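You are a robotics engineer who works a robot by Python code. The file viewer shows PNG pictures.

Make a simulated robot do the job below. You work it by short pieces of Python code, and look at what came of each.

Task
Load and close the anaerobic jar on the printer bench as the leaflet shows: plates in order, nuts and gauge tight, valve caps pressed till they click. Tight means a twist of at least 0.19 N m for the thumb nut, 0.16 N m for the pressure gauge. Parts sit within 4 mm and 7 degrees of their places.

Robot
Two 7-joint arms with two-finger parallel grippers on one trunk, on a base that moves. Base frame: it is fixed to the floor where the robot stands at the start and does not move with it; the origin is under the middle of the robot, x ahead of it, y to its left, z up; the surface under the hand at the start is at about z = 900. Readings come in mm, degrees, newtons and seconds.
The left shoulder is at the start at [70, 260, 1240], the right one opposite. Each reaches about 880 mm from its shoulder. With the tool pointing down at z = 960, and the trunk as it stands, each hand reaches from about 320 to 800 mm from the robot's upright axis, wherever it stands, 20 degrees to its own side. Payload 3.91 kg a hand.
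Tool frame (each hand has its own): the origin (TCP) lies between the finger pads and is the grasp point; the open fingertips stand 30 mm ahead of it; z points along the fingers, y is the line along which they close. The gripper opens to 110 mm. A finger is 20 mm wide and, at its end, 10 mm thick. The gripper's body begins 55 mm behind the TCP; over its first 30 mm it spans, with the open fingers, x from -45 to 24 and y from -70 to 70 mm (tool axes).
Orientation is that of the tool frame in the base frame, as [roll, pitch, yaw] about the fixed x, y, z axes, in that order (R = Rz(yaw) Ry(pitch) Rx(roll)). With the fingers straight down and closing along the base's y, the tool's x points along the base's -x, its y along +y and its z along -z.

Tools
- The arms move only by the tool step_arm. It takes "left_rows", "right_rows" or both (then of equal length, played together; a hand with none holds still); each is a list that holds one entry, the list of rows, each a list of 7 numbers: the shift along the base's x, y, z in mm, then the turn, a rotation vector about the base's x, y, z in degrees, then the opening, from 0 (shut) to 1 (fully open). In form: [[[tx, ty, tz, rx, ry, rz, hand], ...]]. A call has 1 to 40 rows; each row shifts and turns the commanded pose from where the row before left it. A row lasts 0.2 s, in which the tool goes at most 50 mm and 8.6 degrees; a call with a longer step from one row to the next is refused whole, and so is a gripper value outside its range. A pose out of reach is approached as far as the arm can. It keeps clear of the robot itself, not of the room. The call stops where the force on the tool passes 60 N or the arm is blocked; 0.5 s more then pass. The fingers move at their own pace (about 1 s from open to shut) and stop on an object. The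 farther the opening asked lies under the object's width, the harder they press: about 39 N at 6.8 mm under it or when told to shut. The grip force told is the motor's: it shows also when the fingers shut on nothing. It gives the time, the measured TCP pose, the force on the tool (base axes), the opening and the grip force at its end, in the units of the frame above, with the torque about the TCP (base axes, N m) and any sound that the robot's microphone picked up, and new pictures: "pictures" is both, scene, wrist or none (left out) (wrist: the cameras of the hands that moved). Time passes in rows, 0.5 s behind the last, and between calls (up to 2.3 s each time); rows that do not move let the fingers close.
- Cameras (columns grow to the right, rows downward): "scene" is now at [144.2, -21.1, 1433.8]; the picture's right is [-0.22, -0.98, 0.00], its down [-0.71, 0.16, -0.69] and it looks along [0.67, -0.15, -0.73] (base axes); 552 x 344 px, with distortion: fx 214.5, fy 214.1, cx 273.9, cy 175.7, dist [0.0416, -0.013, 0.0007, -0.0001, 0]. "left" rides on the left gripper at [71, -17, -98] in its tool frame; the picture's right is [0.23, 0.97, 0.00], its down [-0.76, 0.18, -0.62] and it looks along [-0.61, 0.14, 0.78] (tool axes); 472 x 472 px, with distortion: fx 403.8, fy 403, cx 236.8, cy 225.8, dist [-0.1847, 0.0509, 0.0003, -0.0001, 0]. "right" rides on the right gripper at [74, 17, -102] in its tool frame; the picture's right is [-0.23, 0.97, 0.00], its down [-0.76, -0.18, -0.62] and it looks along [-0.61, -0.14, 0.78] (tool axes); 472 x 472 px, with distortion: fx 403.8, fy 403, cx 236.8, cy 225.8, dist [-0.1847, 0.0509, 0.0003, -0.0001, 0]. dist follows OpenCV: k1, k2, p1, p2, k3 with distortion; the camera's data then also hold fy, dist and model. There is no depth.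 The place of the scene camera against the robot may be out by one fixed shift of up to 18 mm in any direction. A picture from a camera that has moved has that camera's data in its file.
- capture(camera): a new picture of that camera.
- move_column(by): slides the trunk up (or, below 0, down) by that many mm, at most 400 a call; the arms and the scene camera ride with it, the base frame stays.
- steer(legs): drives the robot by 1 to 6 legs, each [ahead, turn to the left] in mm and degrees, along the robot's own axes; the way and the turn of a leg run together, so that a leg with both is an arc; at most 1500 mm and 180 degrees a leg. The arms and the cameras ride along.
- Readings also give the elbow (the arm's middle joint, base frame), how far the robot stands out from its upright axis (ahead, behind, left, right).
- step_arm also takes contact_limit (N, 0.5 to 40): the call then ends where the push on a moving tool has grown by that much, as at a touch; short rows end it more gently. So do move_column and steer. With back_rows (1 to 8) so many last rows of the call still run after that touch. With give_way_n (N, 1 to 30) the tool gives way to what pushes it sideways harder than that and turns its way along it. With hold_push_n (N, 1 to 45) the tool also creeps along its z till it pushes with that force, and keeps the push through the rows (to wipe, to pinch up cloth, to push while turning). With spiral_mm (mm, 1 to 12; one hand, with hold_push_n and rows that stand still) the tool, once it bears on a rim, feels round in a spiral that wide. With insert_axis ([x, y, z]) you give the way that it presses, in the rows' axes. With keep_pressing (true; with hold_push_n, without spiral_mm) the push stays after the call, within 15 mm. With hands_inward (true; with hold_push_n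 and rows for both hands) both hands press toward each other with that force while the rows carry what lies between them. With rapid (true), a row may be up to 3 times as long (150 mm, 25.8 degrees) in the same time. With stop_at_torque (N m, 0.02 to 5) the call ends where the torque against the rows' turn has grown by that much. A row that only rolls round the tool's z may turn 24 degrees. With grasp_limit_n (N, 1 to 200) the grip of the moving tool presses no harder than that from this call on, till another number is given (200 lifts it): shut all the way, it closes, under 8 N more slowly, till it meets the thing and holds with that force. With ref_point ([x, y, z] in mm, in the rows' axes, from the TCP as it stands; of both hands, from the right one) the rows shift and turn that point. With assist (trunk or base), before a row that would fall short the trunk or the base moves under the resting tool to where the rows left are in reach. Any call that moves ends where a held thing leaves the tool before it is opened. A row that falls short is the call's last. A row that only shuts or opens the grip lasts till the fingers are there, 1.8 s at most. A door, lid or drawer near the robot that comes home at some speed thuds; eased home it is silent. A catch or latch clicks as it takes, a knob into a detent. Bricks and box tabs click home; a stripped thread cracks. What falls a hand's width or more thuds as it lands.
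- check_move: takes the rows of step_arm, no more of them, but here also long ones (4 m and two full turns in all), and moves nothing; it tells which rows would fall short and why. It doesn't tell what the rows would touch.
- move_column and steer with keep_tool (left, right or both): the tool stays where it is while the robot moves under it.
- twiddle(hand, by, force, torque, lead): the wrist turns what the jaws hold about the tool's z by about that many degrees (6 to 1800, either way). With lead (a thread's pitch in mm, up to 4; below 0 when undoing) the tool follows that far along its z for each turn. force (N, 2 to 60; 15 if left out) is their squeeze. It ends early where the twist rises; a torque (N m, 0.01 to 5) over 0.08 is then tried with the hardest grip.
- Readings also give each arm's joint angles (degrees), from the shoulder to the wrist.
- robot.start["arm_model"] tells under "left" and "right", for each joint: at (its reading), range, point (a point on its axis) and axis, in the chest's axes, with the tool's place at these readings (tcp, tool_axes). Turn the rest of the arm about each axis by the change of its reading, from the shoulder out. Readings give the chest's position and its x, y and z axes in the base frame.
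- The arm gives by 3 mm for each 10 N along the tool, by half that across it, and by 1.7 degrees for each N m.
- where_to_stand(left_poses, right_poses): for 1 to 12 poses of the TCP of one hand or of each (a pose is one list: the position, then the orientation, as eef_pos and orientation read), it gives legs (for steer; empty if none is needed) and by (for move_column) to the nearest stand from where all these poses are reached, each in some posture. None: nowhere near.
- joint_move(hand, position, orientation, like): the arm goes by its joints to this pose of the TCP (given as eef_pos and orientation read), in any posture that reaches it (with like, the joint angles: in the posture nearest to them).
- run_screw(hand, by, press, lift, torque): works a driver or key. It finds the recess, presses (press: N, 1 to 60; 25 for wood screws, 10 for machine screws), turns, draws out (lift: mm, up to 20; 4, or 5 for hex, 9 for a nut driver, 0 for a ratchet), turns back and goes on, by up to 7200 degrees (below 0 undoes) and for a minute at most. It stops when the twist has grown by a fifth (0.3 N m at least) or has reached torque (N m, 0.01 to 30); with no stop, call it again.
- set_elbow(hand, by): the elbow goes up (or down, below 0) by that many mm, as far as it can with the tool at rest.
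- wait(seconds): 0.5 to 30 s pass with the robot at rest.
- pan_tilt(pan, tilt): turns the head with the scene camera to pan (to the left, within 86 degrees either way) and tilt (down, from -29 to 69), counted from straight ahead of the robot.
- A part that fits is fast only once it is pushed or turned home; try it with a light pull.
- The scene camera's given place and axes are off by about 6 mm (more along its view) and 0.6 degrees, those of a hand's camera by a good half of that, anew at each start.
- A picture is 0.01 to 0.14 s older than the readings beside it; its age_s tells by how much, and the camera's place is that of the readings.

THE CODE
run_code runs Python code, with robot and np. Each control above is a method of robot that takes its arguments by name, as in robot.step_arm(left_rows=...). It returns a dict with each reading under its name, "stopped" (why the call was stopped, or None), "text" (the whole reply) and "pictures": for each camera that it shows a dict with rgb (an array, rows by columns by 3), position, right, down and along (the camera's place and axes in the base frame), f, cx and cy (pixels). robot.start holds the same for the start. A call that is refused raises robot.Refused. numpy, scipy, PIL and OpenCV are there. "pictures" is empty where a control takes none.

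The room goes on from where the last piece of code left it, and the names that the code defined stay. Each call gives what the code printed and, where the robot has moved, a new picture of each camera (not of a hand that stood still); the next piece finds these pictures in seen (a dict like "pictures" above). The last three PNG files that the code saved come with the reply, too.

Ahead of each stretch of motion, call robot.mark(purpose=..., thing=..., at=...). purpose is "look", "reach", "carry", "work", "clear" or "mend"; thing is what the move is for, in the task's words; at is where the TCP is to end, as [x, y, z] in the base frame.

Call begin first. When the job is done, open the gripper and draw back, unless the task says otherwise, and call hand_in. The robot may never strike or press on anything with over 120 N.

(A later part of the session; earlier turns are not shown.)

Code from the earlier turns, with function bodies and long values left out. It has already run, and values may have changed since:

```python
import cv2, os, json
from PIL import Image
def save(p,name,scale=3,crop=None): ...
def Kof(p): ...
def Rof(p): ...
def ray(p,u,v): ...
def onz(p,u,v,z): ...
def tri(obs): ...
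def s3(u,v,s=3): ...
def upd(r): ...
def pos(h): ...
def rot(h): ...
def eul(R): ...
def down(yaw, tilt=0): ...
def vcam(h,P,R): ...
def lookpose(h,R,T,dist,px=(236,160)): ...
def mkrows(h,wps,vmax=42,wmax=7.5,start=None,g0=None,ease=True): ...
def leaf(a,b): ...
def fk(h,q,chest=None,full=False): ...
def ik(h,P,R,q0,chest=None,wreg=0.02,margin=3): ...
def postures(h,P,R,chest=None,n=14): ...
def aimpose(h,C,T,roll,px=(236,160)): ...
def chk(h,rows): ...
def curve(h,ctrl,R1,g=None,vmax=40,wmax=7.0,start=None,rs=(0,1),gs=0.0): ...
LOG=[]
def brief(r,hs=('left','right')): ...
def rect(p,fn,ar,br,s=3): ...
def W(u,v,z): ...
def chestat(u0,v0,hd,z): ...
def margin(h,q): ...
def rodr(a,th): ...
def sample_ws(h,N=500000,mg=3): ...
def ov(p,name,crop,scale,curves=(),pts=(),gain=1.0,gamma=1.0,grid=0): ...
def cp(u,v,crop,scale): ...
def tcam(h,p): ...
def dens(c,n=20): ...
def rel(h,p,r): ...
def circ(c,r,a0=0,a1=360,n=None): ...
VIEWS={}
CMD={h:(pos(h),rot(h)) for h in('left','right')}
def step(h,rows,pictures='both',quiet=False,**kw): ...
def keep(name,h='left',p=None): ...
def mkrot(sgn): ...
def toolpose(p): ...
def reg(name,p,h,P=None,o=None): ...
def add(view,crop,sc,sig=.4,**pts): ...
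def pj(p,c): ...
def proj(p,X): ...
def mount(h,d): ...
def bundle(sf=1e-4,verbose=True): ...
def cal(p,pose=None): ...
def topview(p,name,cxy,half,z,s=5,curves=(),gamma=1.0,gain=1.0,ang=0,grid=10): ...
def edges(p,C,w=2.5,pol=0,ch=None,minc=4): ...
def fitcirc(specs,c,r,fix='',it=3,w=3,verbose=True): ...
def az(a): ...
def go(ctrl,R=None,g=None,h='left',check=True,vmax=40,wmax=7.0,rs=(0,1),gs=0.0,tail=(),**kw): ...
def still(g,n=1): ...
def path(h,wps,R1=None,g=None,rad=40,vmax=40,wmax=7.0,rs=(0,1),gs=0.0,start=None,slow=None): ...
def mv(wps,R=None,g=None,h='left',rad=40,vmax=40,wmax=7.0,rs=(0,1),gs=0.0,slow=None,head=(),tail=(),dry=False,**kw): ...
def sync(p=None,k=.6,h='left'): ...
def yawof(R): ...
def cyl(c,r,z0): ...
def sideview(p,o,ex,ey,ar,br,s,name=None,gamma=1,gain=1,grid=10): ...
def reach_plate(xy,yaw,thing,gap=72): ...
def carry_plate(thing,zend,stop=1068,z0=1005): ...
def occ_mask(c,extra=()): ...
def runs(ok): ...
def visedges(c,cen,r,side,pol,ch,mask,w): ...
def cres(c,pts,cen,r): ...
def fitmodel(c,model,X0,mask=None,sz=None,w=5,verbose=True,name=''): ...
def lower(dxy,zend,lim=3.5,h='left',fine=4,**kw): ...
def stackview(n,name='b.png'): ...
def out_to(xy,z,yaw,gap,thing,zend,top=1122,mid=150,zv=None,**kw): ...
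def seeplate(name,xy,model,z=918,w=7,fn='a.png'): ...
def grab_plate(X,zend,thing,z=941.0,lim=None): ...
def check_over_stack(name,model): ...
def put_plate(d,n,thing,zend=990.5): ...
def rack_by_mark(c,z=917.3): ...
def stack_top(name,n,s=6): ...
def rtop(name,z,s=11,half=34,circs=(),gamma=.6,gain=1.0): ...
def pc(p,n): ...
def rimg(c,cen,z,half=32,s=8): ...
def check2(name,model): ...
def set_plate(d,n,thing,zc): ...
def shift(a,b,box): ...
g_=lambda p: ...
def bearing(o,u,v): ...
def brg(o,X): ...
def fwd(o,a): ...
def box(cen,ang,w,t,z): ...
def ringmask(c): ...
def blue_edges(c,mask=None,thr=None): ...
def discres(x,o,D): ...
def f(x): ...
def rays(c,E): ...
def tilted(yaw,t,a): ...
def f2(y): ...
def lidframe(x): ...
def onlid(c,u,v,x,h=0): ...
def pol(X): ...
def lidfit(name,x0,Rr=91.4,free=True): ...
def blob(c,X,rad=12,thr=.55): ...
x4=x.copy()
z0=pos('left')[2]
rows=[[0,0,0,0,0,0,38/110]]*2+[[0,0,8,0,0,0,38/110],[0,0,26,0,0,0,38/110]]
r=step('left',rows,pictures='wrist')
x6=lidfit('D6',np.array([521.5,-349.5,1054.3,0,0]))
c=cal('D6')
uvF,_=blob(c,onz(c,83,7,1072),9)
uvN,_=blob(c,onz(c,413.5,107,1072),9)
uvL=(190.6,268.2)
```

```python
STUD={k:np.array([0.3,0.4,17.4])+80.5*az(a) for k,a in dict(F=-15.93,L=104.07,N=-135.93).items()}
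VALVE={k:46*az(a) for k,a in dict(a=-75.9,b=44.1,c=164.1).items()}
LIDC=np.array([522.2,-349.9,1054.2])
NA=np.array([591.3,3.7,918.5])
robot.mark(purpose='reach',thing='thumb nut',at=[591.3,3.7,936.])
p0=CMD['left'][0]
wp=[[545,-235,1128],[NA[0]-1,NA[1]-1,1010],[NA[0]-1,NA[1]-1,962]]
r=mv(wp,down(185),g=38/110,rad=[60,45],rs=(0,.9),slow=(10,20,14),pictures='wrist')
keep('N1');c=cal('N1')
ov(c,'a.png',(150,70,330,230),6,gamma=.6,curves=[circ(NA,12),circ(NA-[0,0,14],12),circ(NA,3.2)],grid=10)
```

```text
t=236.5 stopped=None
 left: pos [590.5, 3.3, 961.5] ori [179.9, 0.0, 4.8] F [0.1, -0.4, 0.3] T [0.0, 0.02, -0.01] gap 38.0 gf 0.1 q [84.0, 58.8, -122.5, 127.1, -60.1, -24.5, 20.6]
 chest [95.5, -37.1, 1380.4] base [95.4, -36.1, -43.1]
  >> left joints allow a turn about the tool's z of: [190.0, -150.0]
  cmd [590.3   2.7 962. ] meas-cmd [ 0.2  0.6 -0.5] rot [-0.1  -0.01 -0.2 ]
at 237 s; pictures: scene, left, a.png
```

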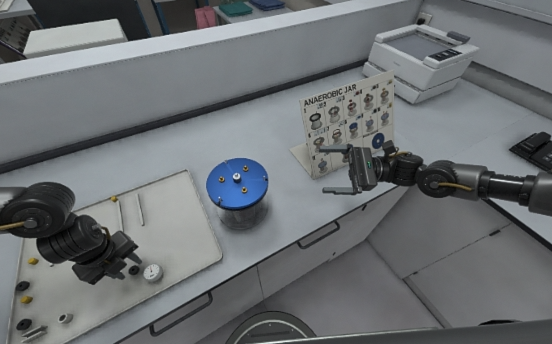

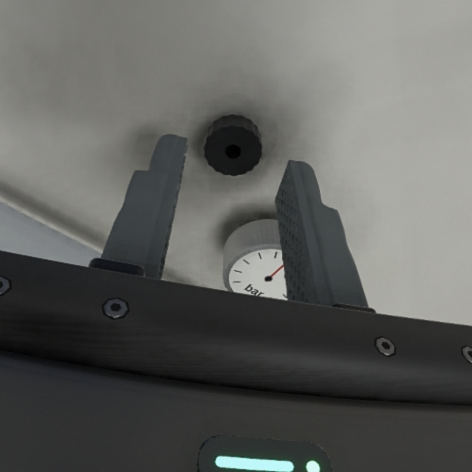

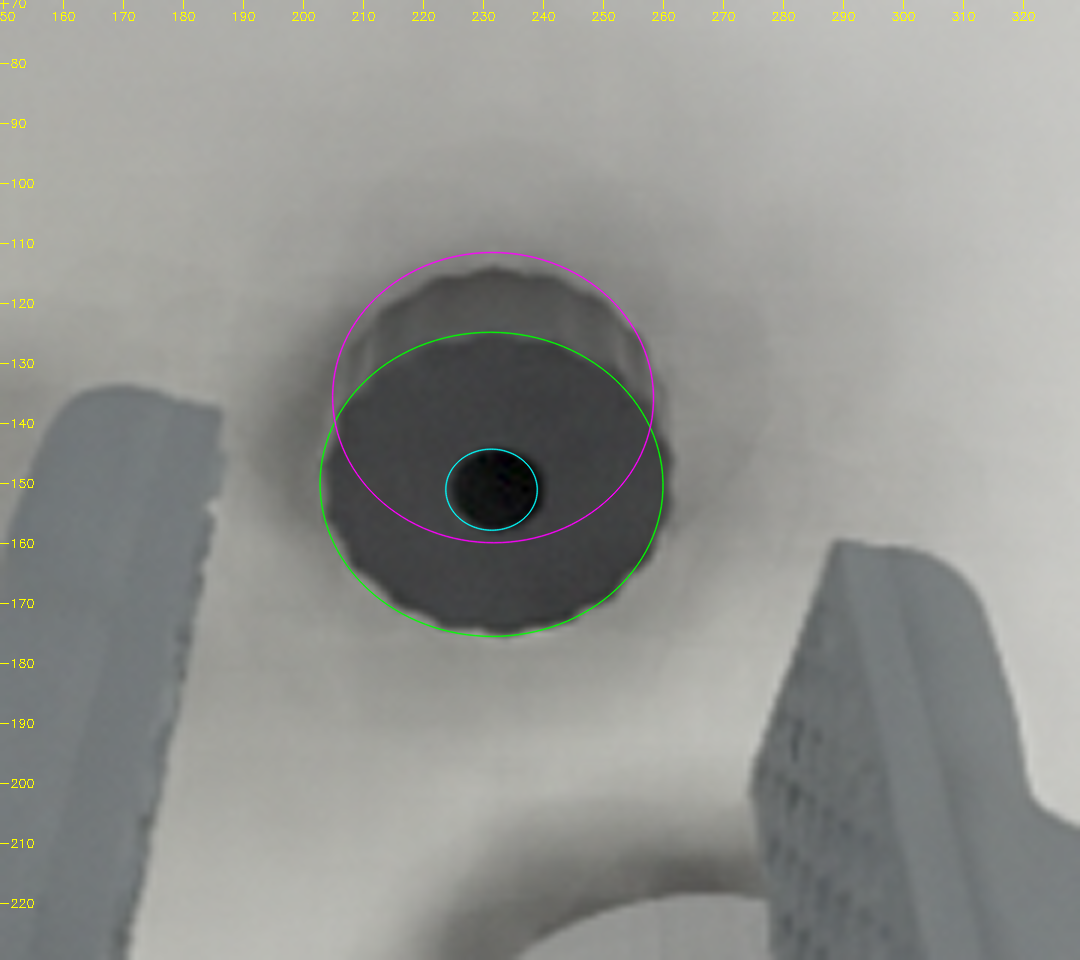

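```python
def hole(c,uv,rad=11):
    u,v=uv;im=np.asarray(c['rgb']).astype(np.float32).mean(2);x0,y0=int(max(u-rad,0)),int(max(v-rad,0));w=im[y0:int(v+rad+1),x0:int(u+rad+1)]
    w2=cv2.resize(cv2.GaussianBlur(w,(0,0),.6),None,fx=6,fy=6,interpolation=cv2.INTER_CUBIC);lo=np.percentile(w2,2);hi=np.percentile(w2,65);m=(w2<(lo+hi)/2).astype(np.uint8)
    n,lab,st,cen=cv2.connectedComponentsWithStats(m);k=1+np.argmax(st[1:,4]);return (cen[k]+.5)/6-.5+[x0,y0]
c=cal('N1');h1=hole(c,proj(c,NA)[0]);c17=cal('L17');h2=hole(c17,proj(c17,NA)[0],9);print(h1,h2)
print(tri([(c,*h1),(c17,*h2)]))
for z in(916,917,918,919): 
    X=onz(c,*h1,z);print(z,X,np.linalg.norm(onz(c,203.2,150.5,z)-onz(c,261.6,150.5,z)), 'bottom edge r',[round(np.linalg.norm((onz(c,232,114.2,zb)-X)[:2]),1) for zb in(904.5,905.5,906.5,907.5)])
print(c['tcp'][0])
# nut C, B and the caps
cS1,cS2,cD1,cT1,cT2=[cal(n) for n in('S1','S2','D1','T1','T2')]
print('B',tri([(cS2,197.5,37.8),(cT2,*hole(cT2,(148.5,220),7))]))
print('C',tri([(cD1,58.7,220.8),(cT1,*hole(cT1,(13,184),7)),(cal('D3'),*hole(cal('D3'),(48,238),7))]))
```

```text
[232.7  151.07] [384.24 241.61]
(array([591.54,   3.3 , 919.16]), [0.27, 0.27])
916 [590.26   2.82 916.  ] 24.92075444634109 bottom edge r [np.float64(12.1), np.float64(12.5), np.float64(12.9), np.float64(13.3)]
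917 [590.76   2.97 917.  ] 24.75783182044381 bottom edge r [np.float64(11.5), np.float64(11.9), np.float64(12.4), np.float64(12.8)]
918 [591.26   3.13 918.  ] 24.594909194546496 bottom edge r [np.float64(11.0), np.float64(11.4), np.float64(11.8), np.float64(12.2)]
919 [591.77   3.29 919.  ] 24.431986568649187 bottom edge r [np.float64(10.5), np.float64(10.9), np.float64(11.3), np.float64(11.7)]
[590.51   2.52 962.17]
B (array([668.94, 241.84, 918.14]), [0.38, 0.38])
C (array([775.95, 221.87, 917.75]), [0.12, 0.63, 0.68])
at 237 s; pictures: none, as the robot has not moved
```

```python
X=onz(c,*h1,918.3);dv=X-c['tcp'][0];print(dv)
r=mv([CMD['left'][0]+[dv[0],dv[1],-24.6]],None,g=34/110,vmax=11,slow=(0,6,5),pictures='wrist')
keep('N2');c=cal('N2');h_=hole(c,proj(c,X)[0]);X2=onz(c,*h_,918.3);print('nut',X2,'tcp',c['tcp'][0],'in tool',c['tcp'][1].inv().apply(X2-c['tcp'][0]))
print(tri([(cal('N1'),*h1),(c,*h_)]))
ov(c,'a.png',(150,100,330,260),6,gamma=.6,curves=[circ(X2,12.2),circ(X2-[0,0,12],12.2),circ(X2,3.2)],grid=10)
```

```text
[  0.91   0.66 -43.87]
t=237.6 stopped=None
 left: pos [591.7, 3.6, 936.8] ori [179.9, 0.0, 4.8] F [-0.3, -0.7, 0.3] T [-0.01, -0.02, 0.02] gap 34.6 gf 0.0 q [80.1, 58.1, -122.5, 123.4, -56.6, -26.0, 17.1]
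 chest [95.5, -37.0, 1380.4] base [95.4, -36.2, -43.1]
  >> left joints allow a turn about the tool's z of: [190.0, -150.0]
  cmd [591.21   3.36 937.4 ] meas-cmd [ 0.49  0.24 -0.6 ] rot [-0.1  -0.01 -0.2 ]
nut [591.85   3.45 918.3 ] tcp [591.97   3.25 937.11] in tool [-0.11 -0.25 18.81]
(array([589.24,   2.57, 914.02]), [0.07, 0.07])
at 238 s; pictures: scene, left, a.png
```

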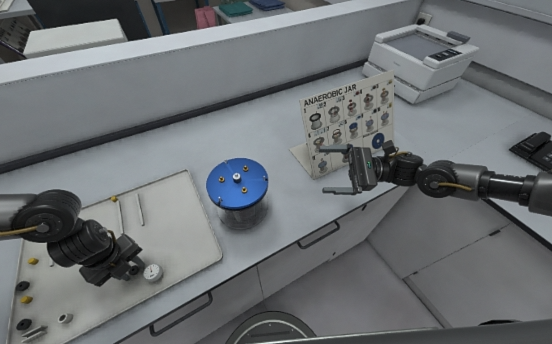

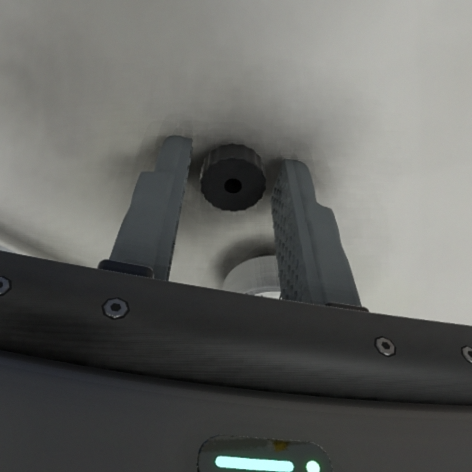

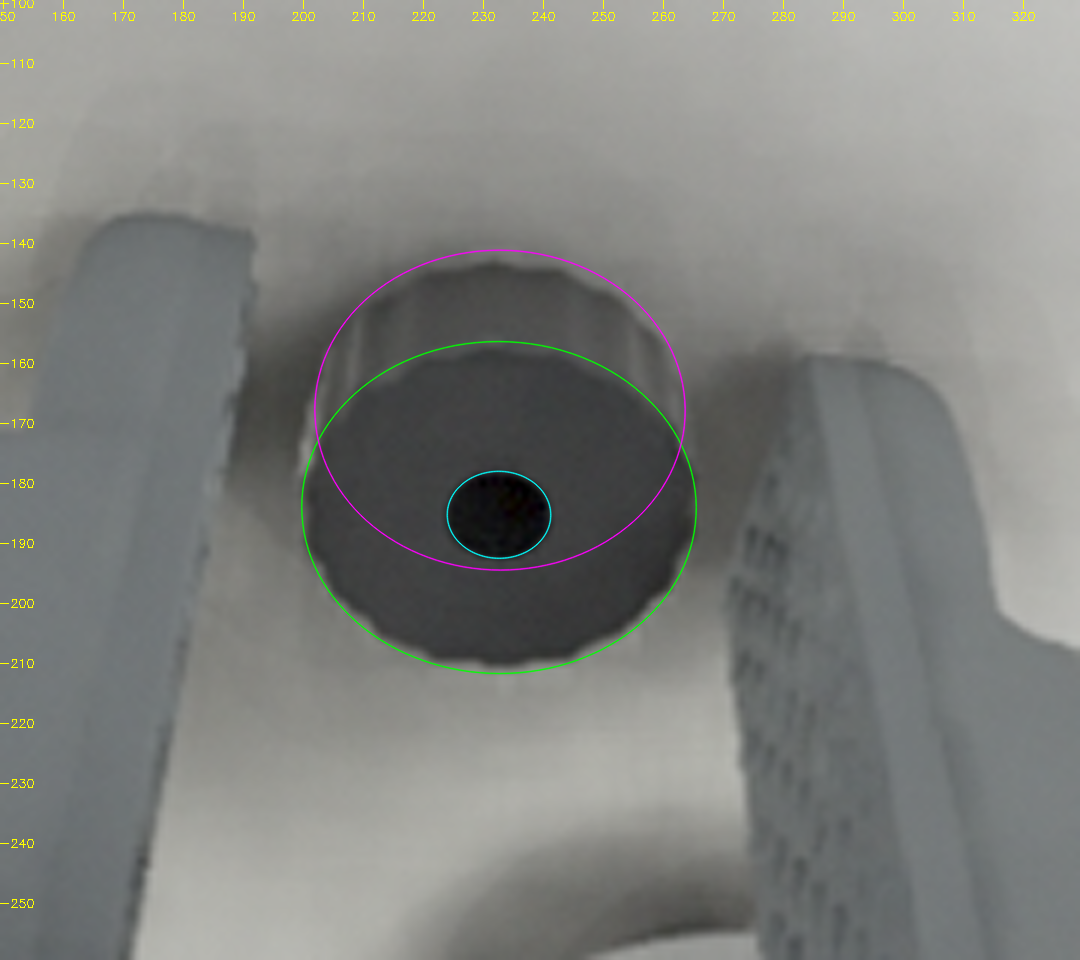

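```python
SN=LIDC+STUD['N'];print(SN)
robot.mark(purpose='carry',thing='thumb nut',at=[float(SN[0]),float(SN[1]),1100.])
p0=CMD['left'][0]
wp=[[p0[0],p0[1],1000],[535,-190,1130],[SN[0],SN[1]-.5,1130],[SN[0],SN[1]-.5,1111]]
r=mv(wp,down(250),g=0.0,head=[[0,0,0,0,0,0,0]]*3,rad=[45,60,16],rs=(.08,.88),slow=(12,24,10),grasp_limit_n=200,pictures='wrist')
keep('N3');c=cal('N3');x=lidfit('N3',np.array([*LIDC,0,0]),free=False)
P_,R_=c['tcp'];h_=hole(c,(232.7,185));Xn=onz(c,*h_,P_[2]-18.8);print('nut in tool',R_.inv().apply(Xn-P_),'nut-stud',Xn-(x[:3]+STUD['N']))
ov(c,'a.png',(0,0,472,340),3,gamma=.7,curves=[circ(x[:3],91.4),circ(x[:3]+STUD['N']-[0,0,17.4],3),circ(x[:3]+[0,0,20],11.5)]+[circ(x[:3]+v+[0,0,5.5],8) for v in VALVE.values()])
keep('RN3','right');ov(VIEWS['RN3'],'b.png',(200,60,310,170),9,gamma=.7,grid=10)
```

```text
[ 464.66 -405.49 1071.6 ]
t=242.9 stopped=None
 left: pos [464.9, -405.4, 1111.3] ori [-180.0, -0.1, 70.0] F [-0.6, -0.6, -0.1] T [0.0, -0.01, -0.03] gap 23.2 gf 39.0 q [102.1, -5.1, -111.6, 81.3, -69.4, 15.4, 110.1]
 chest [95.0, -37.1, 1378.6] base [95.4, -36.2, -43.1]
  >> left joints allow a turn about the tool's z of: [300.0, -60.0]
  cmd [ 464.66 -405.99 1111.  ] meas-cmd [0.24 0.59 0.3 ] rot [ 0.09 -0.03 -0.  ]
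N3 lid [ 521.91 -349.13 1055.66] tilt [-0. -0.] n 135 mad 0.03
nut in tool [-0.42 -0.3  18.8 ] nut-stud [ 0.88 -1.14 19.51]
at 243 s; pictures: scene, left, a.png, b.png
```

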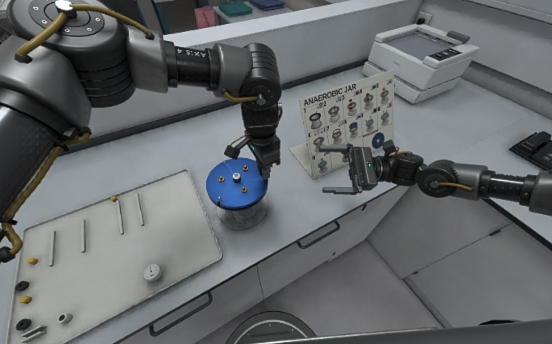

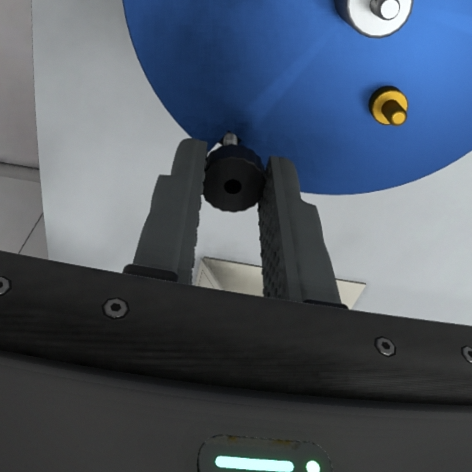

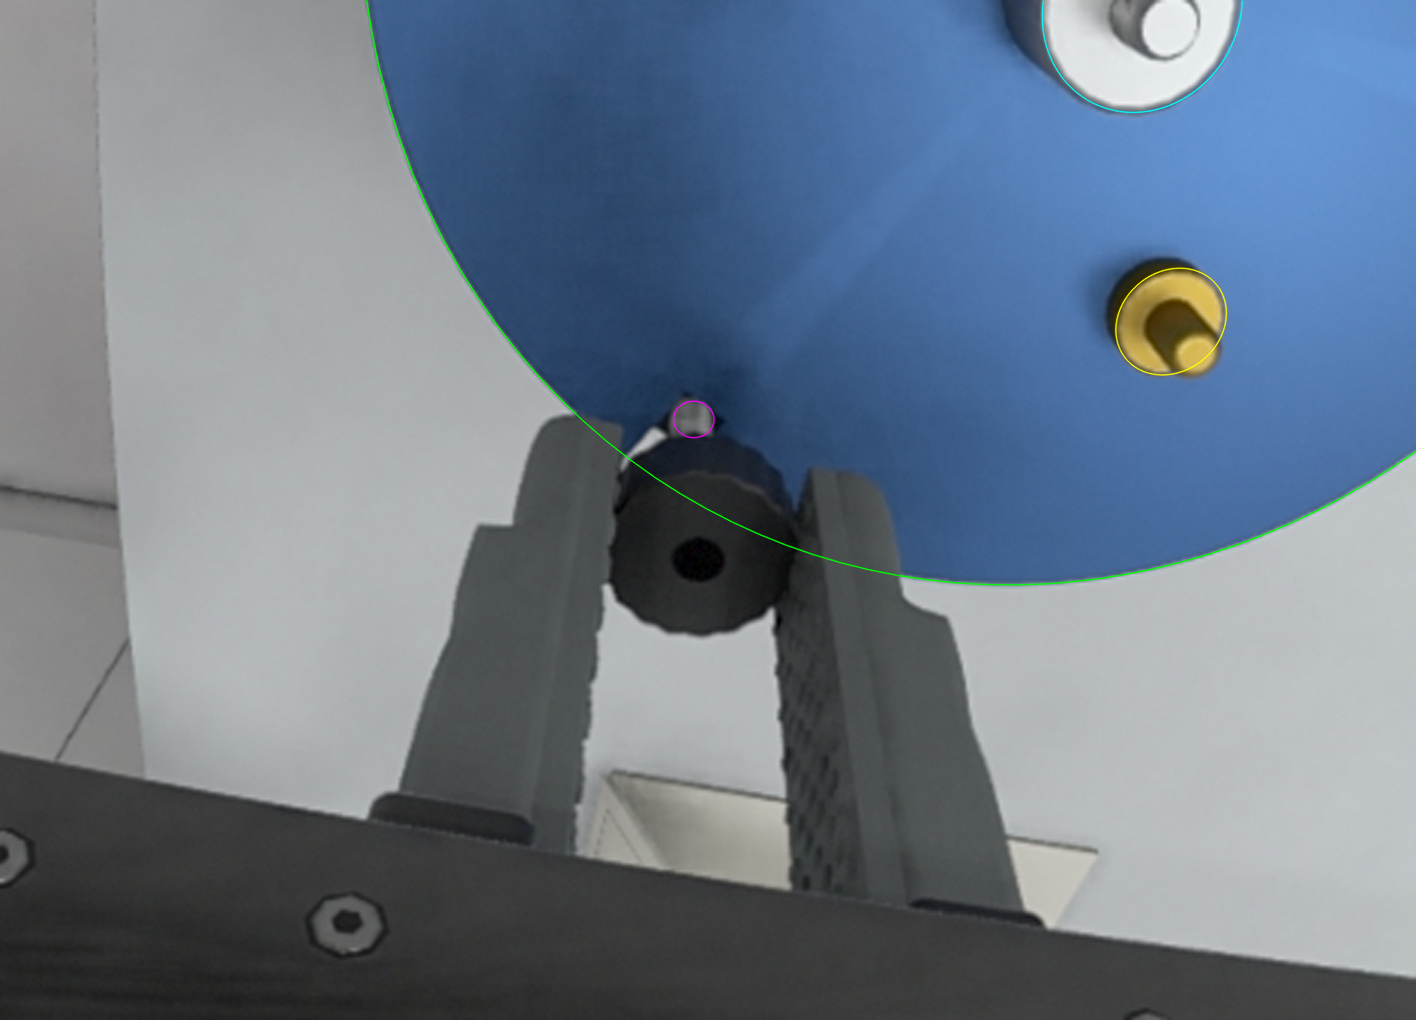

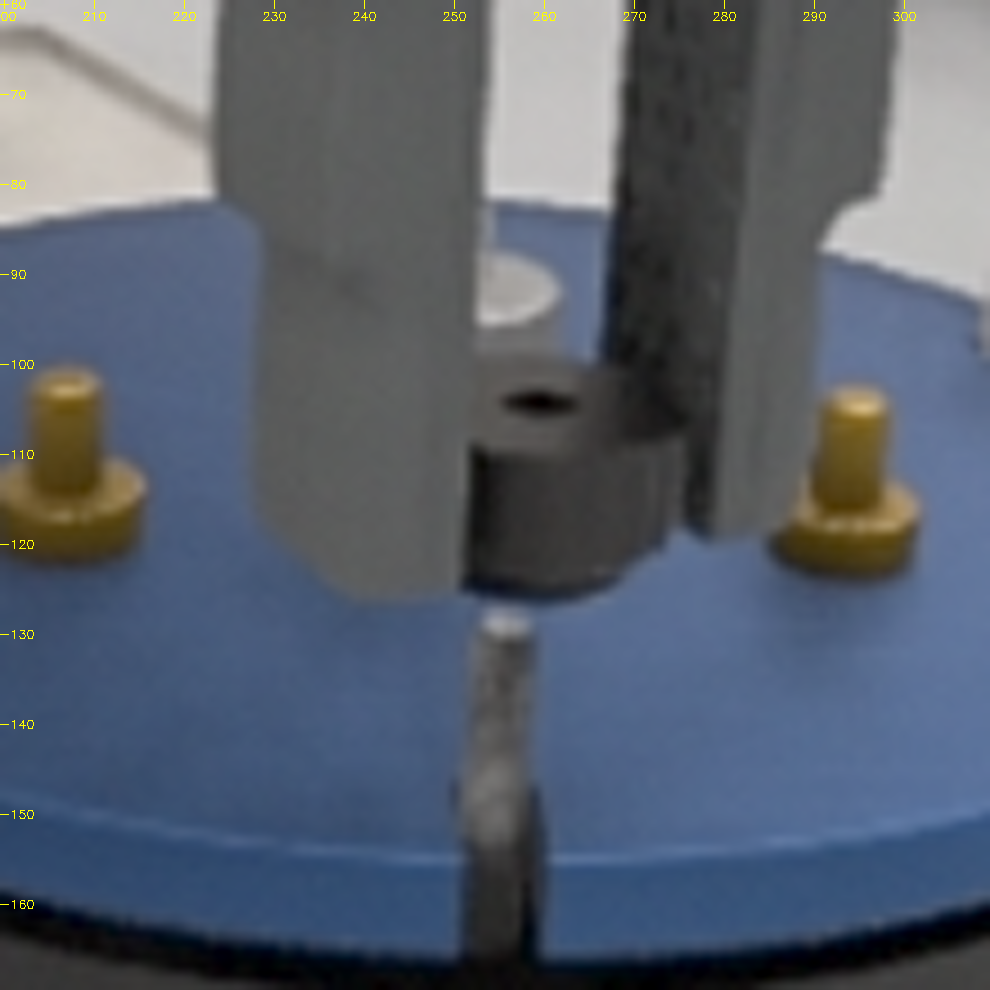

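```python
def nutcheck(name,key,depth=18.8,uv=(232.7,185),show=True):
    keep(name);c=cal(name);x=lidfit(name,np.array([*LIDC,0,0]),free=False)
    P_,R_=c['tcp'];h_=hole(c,uv);Xn=onz(c,*h_,P_[2]-depth);e=Xn-(x[:3]+STUD[key]);print('hole px',h_,'nut in tool',R_.inv().apply(Xn-P_),'nut top-stud top',e,'tcp-stud',P_-(x[:3]+STUD[key]))
    if show: ov(c,'a.png',(0,0,472,340),2,gamma=.7,curves=[circ(x[:3],91.4),circ(x[:3]+STUD[key]-[0,0,17.4],3),circ(x[:3]+[0,0,20],11.5)]+[circ(x[:3]+v+[0,0,5.5],8) for v in VALVE.values()])
    return e,x
r=step('left',[[-0.75,0.95,-2,0,0,0,0],[0,0,-1.5,0,0,0,0]],pictures='wrist')
e,x=nutcheck('N4','N')
keep('RN4','right');ov(VIEWS['RN4'],'b.png',(200,60,310,170),9,gamma=.7,grid=10)
```

```text
t=243.4 stopped=None
 left: pos [464.4, -405.7, 1108.1] ori [-180.0, -0.1, 70.0] F [-0.6, -0.2, 0.4] T [-0.01, -0.01, -0.01] gap 23.2 gf 39.2 q [101.8, -5.1, -111.6, 81.4, -69.3, 15.0, 110.3]
 chest [94.9, -37.2, 1378.5] base [95.4, -36.2, -43.1]
  >> left joints allow a turn about the tool's z of: [300.0, -60.0]
  cmd [ 463.91 -405.04 1107.5 ] meas-cmd [ 0.49 -0.66  0.6 ] rot [ 0.09 -0.03 -0.  ]
N4 lid [ 521.67 -350.35 1054.48] tilt [0. 0.] n 133 mad 0.03
hole px [232.36 186.09] nut in tool [-0.43 -0.29 18.8 ] nut top-stud top [ 0.14 -0.37 16.95] tcp-stud [ 0.56 -0.08 35.75]
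at 243 s; pictures: scene, left, a.png, b.png
```

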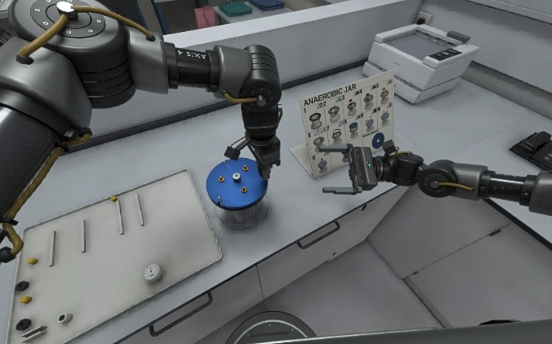

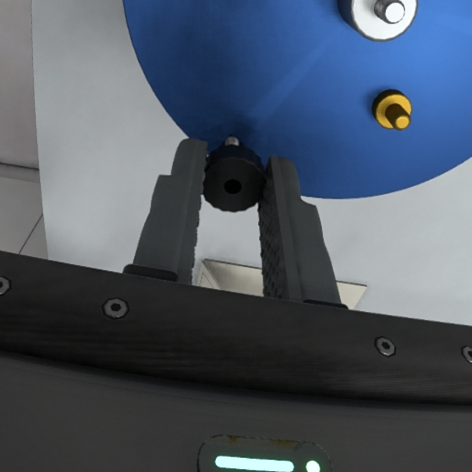

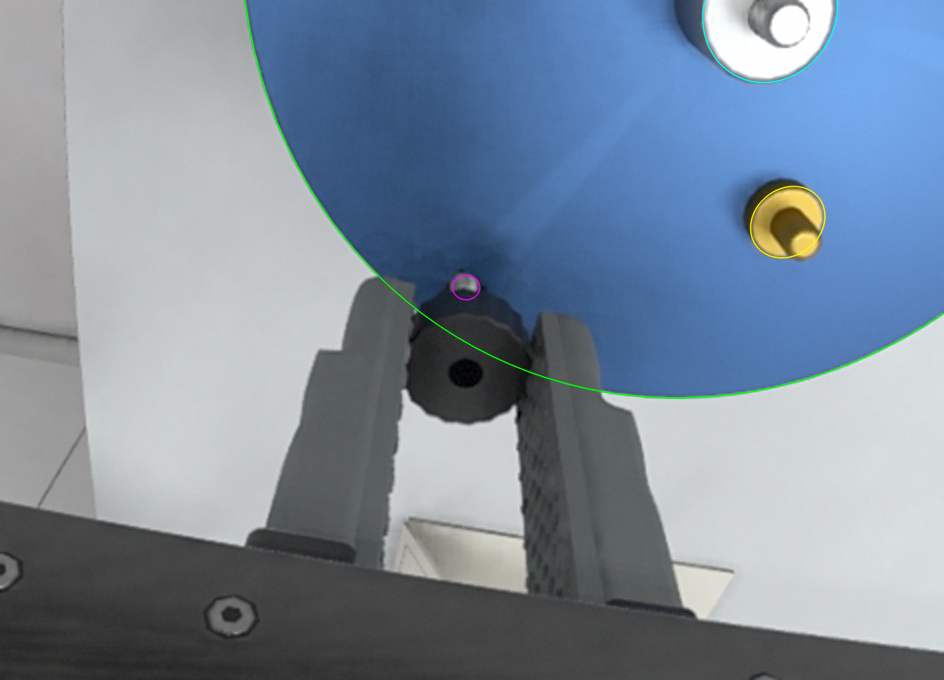

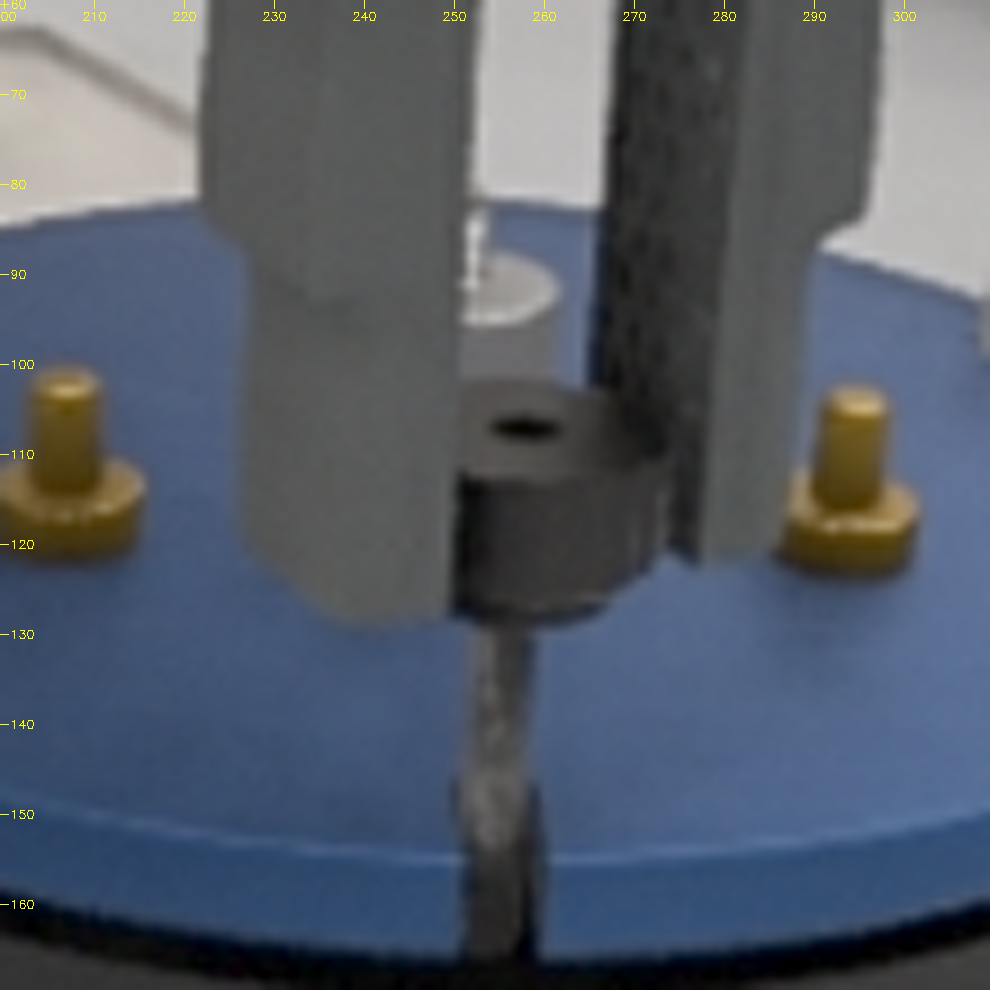

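```python
rows=[[-0.1,0.2,-1.5,0,0,0,0]]+[[0,0,-1.8,0,0,0,0]]*11
r=step('left',rows,contact_limit=3.5,pictures='wrist')
print(r['text'][-400:])
e,x=nutcheck('N5','N')
keep('RN5','right');ov(VIEWS['RN5'],'b.png',(200,60,310,170),9,gamma=.7,grid=10)
```

```text
t=246.1 stopped=stopped in row 11 (left hand): the force on the tool changed by as much as was asked; the commanded pose now lies on the row's line, as far along as the tool got
 left: pos [464.5, -404.3, 1091.5] ori [-179.9, -0.1, 69.6] F [-0.5, 1.2, 0.9] T [-0.01, 0.03, -0.02] gap 22.3 gf 39.3 q [100.2, -5.3, -112.3, 80.9, -68.6, 13.7, 109.7]
 chest [94.9, -37.1, 1378.5] base [95.4, -36.2, -43.1]
  >> left joints allow a turn about the tool's z of: [300.0, -60.0]
  >> stopped in row 11 (left hand): the force on the tool changed by as much as was asked; the commanded pose now lies on the row's line, as far along as the tool got
  cmd [ 463.81 -404.84 1086.2 ] meas-cmd [0.69 0.54 5.3 ] rot [ 0.13  0.06 -0.4 ]

robot x, y, heading: [95.4, -36.2, -43.1]
stands out: [581.0, 284.0, 323.0, 640.0]
chest position: [94.9, -37.1, 1378.5]
chest axes: [[0.7287, -0.6849, 0.0], [0.6849, 0.7287, 0.0002], [-0.0001, -0.0001, 1.0]]
head pan, tilt: [-4.9, 52.0]
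stopped in row 11 (left hand): the force on the tool changed by as much as was asked; the commanded pose now lies on the row's line, as far along as the tool got
N5 lid [ 521.71 -349.35 1054.49] tilt [-0. -0.] n 139 mad 0.03
hole px [231.77 189.98] nut in tool [-2.16 -0.12 18.8 ] nut top-stud top [-0.66 -1.46  1.33] tcp-stud [ 0.21  0.48 20.13]
at 246 s; pictures: scene, left, a.png, b.png
```

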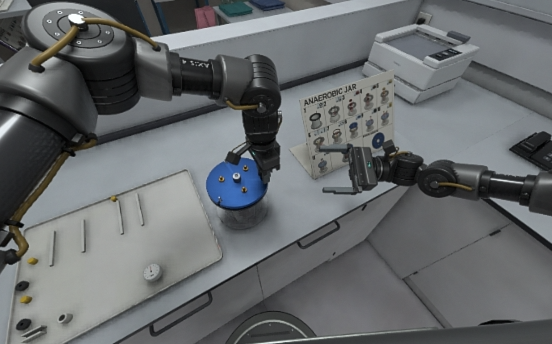

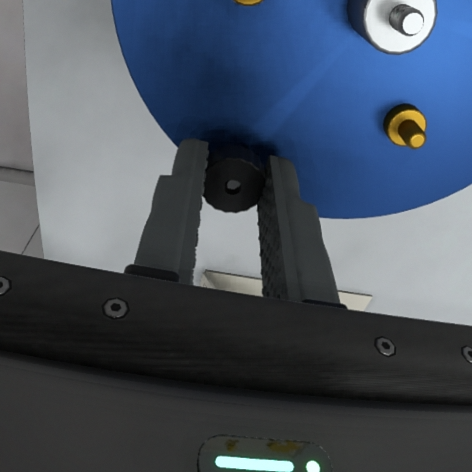

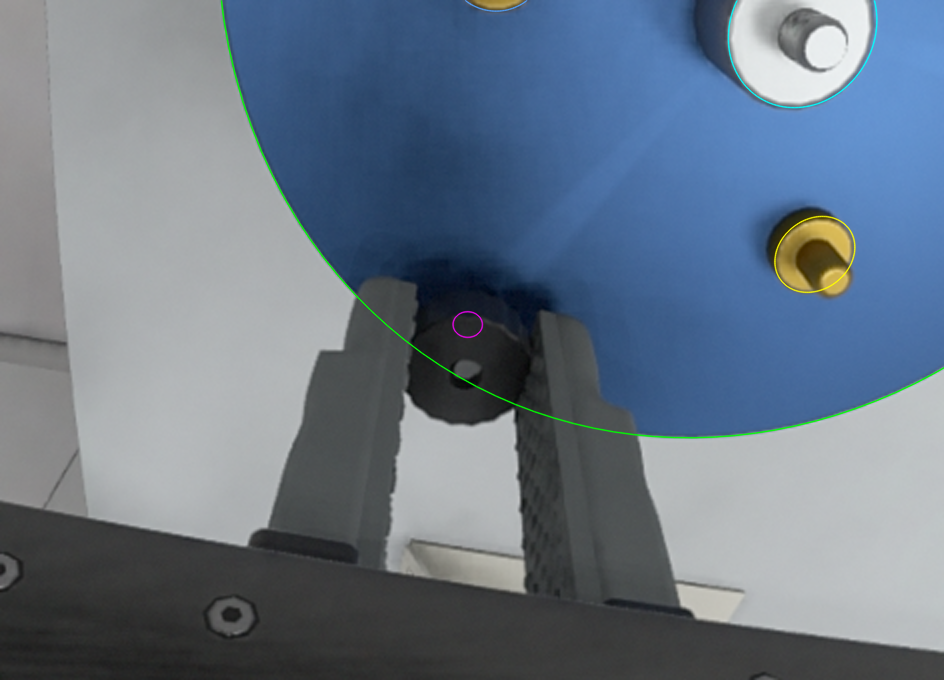

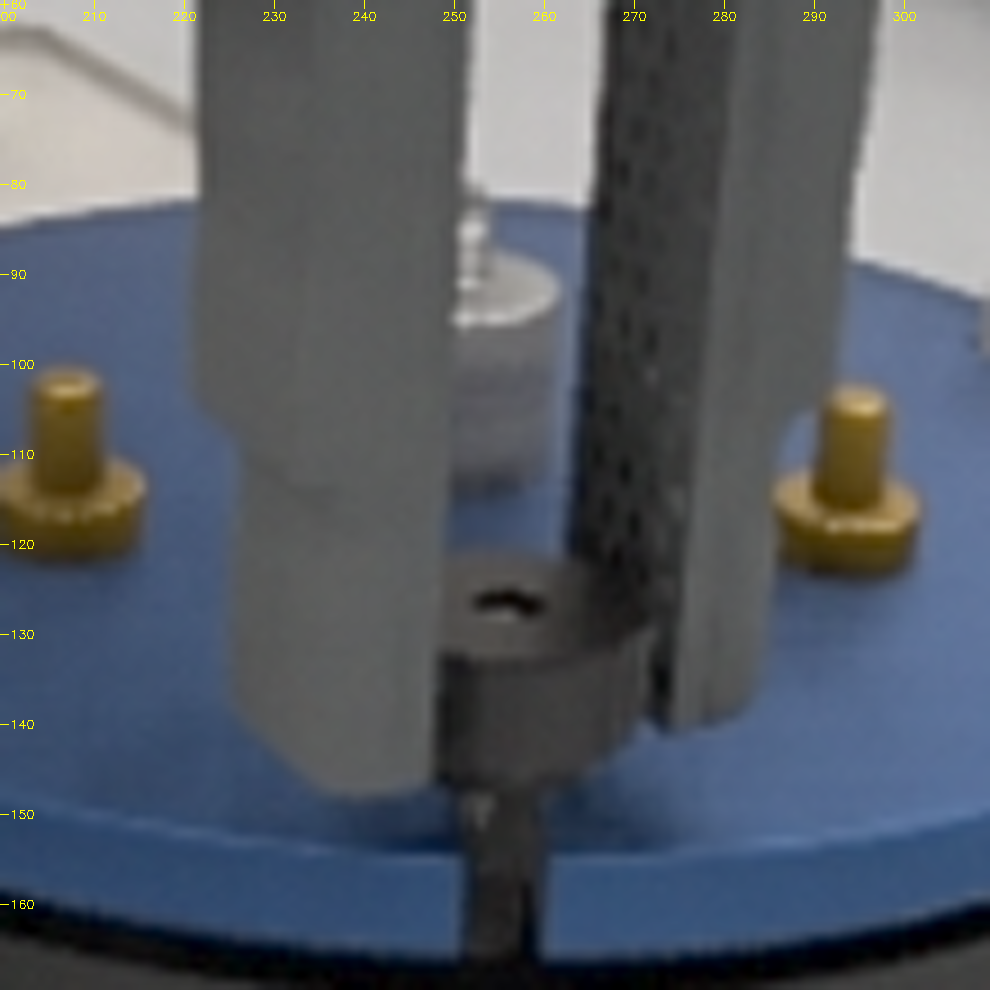

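```python
CMD['left']=(np.array([*CMD['left'][0][:2],1091.0]),CMD['left'][1])
robot.mark(purpose='work',thing='thumb nut',at=[float(SN[0]),float(SN[1]),1087.])
rows=[[0,0,0,0,0,-8,0]]+[[0,0,0,0,0,-17,0]]*15
r=step('left',rows,hold_push_n=3,stop_at_torque=0.2,pictures='wrist')
print(r['text'][-500:])
e,x=nutcheck('N6','N')
keep('RN6','right');ov(VIEWS['RN6'],'b.png',(200,60,310,170),9,gamma=.7,grid=10)
```

```text
t=249.8 stopped=None
 left: pos [462.7, -404.3, 1092.1] ori [-179.8, -0.2, 166.7] F [-1.2, -1.6, 2.8] T [-0.1, 0.06, 0.03] gap 22.5 gf 39.2 q [118.2, -18.1, -147.7, 88.2, -22.9, 28.2, -130.4]
 chest [93.8, -38.0, 1377.8] base [95.4, -36.1, -43.1]
  >> left joints allow a turn about the tool's z of: [40.0, -330.0]
  cmd [ 463.81 -404.84 1091.  ] meas-cmd [-1.11  0.54  1.1 ] rot [-0.15  0.24 -0.3 ]
1]
right_finger_gap: 109.8
right_gripper_force: 0.0
right_joint angles: [62.3, 58.3, -98.8, 99.2, 11.0, 45.8, -132.1]
right_elbow: [-98.4, -632.5, 1268.3]
left joints allow a turn about the tool's z of: [40.0, -330.0]
trunk travel left (down, up): [-889.0, 51.0]
robot x, y, heading: [95.4, -36.1, -43.1]
stands out: [570.0, 284.0, 331.0, 640.0]
chest position: [93.8, -38.0, 1377.8]
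chest axes: [[0.7286, -0.6849, 0.0], [0.6849, 0.7286, 0.0007], [-0.0005, -0.0005, 1.0]]
head pan, tilt: [-4.9, 52.0]
N6 lid [ 520.39 -350.39 1056.65] tilt [-0. -0.] n 103 mad 0.06
hole px [232.49 189.53] nut in tool [-1.91  0.1  18.8 ] nut top-stud top [ 2.06  1.4  -0.85] tcp-stud [ 0.24  1.79 17.95]
at 250 s; pictures: scene, left, a.png, b.png
```

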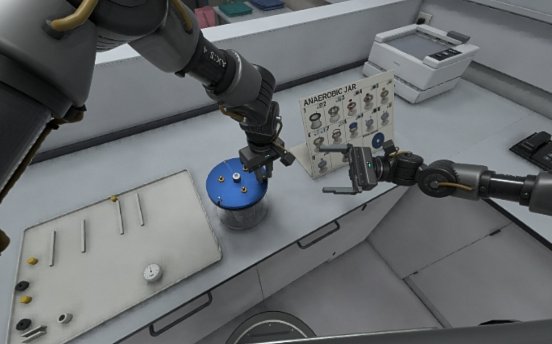

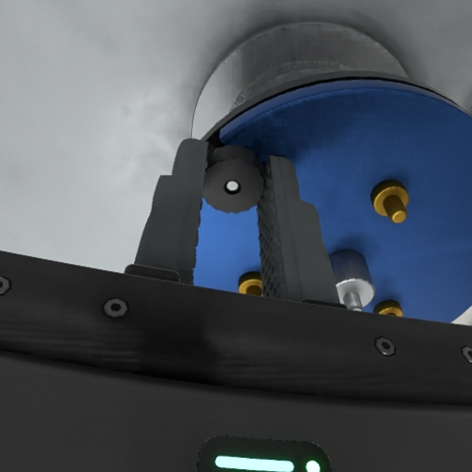

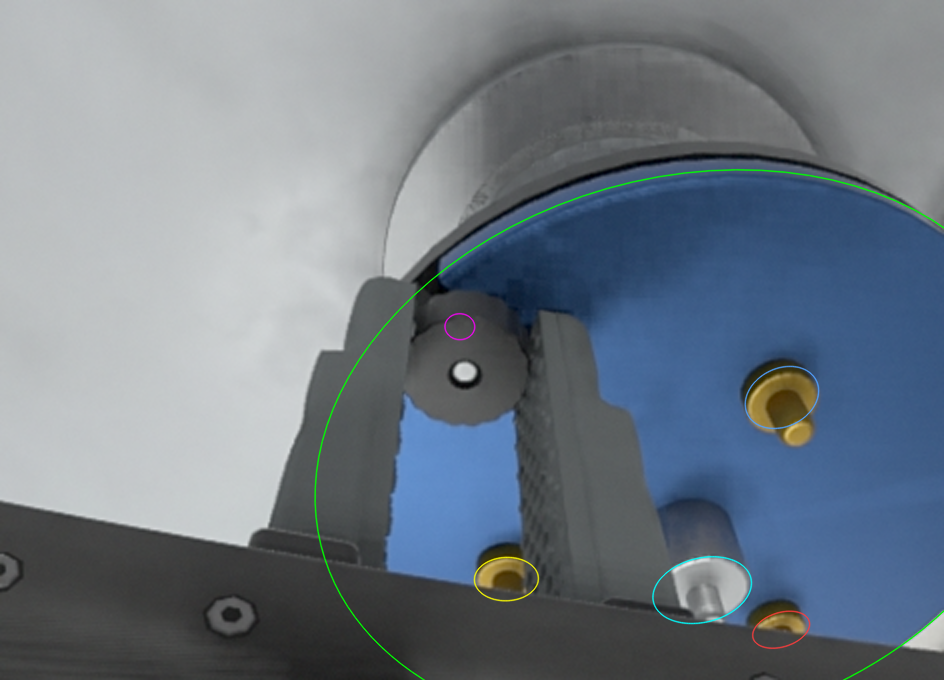

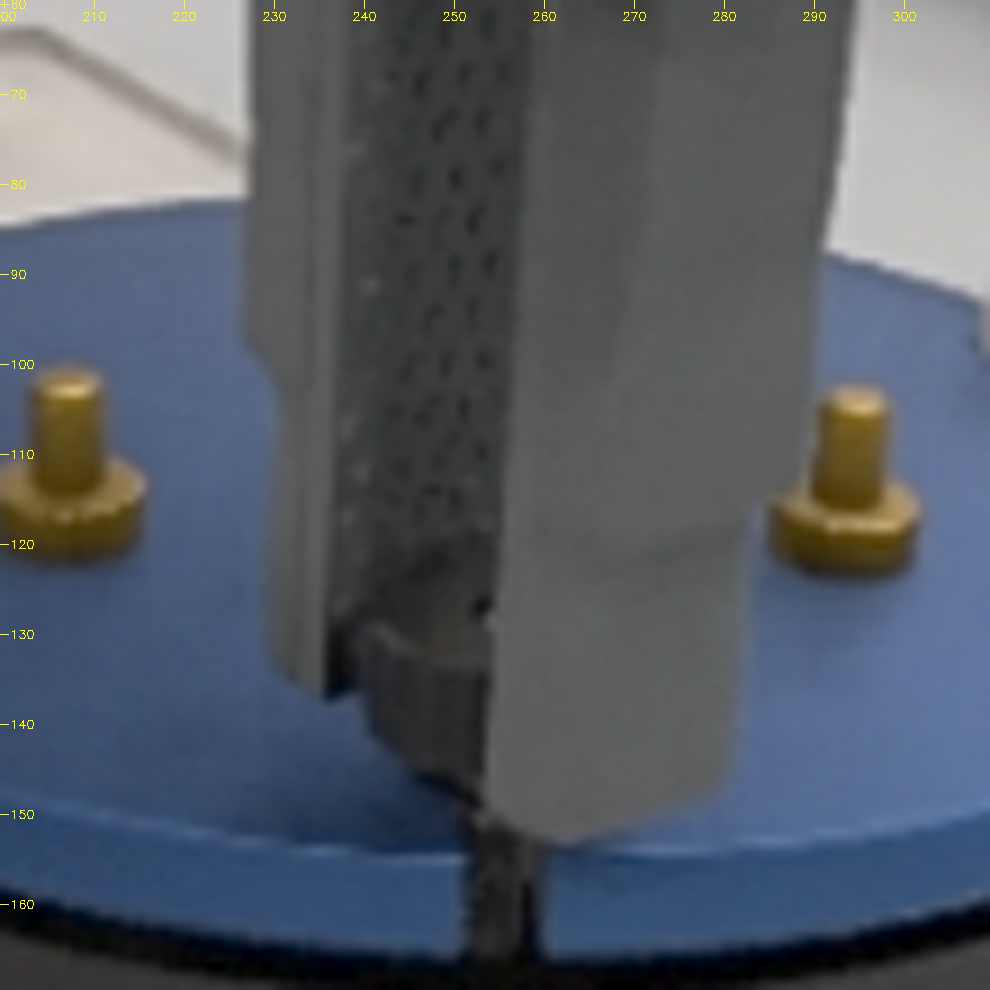

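```python
ov(cal('N5'),'b.png',(212,165,252,205),16,gamma=.6,grid=5);a_=np.array(Image.open('b.png'));b_=ov(cal('N6'),None,(212,165,252,205),16,gamma=.6,grid=5);Image.fromarray(np.hstack([a_,b_])).save('c.png')
r=upd(robot.twiddle(hand='left',by=1800,force=15,lead=1.0));LOG.append(r)
print(r['text'])
keep('N7');ov(cal('N7'),'a.png',(0,0,472,340),2,gamma=.7)
keep('RN7','right');ov(VIEWS['RN7'],'b.png',(130,20,370,200),5,gamma=.7,grid=10)
```

```text
time: 316.8
left_eef_pos: [463.6, -406.1, 1088.0]
left_orientation: [179.7, 0.0, 145.9]
left_wrist_force: [0.7, 0.6, -0.1]
left_mean force: [0.38, 0.17, -0.15]
left_wrist_torque: [-0.01, 0.03, 0.04]
left_finger_gap: 35.5
left_gripper_force: 0.1
left_joint angles: [104.1, -7.6, -120.9, 82.3, -59.3, 18.1, -170.0]
left_elbow: [538.2, -201.1, 1454.8]
right_eef_pos: [315.2, -518.3, 1125.7]
right_orientation: [87.4, -75.0, 135.0]
right_wrist_force: [0.9, -0.4, -0.1]
right_mean force: [-0.2, -0.13, 0.0]
right_wrist_torque: [0.0, 0.03, -0.01]
right_finger_gap: 109.8
right_gripper_force: 0.0
right_joint angles: [62.1, 58.3, -98.9, 99.0, 11.1, 45.8, -132.2]
right_elbow: [-96.9, -629.3, 1270.9]
trunk travel left (down, up): [-890.0, 50.0]
robot x, y, heading: [95.4, -36.2, -43.1]
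stands out: [568.0, 284.0, 324.0, 640.0]
chest position: [95.7, -38.9, 1381.0]
chest axes: [[0.7286, -0.6849, -0.0002], [0.6849, 0.7286, 0.0002], [0.0, -0.0003, 1.0]]
head pan, tilt: [-4.9, 52.0]
fingers rolled: 1100.0
strokes: 7
at 317 s; pictures: scene, left, c.png, a.png, b.png
```

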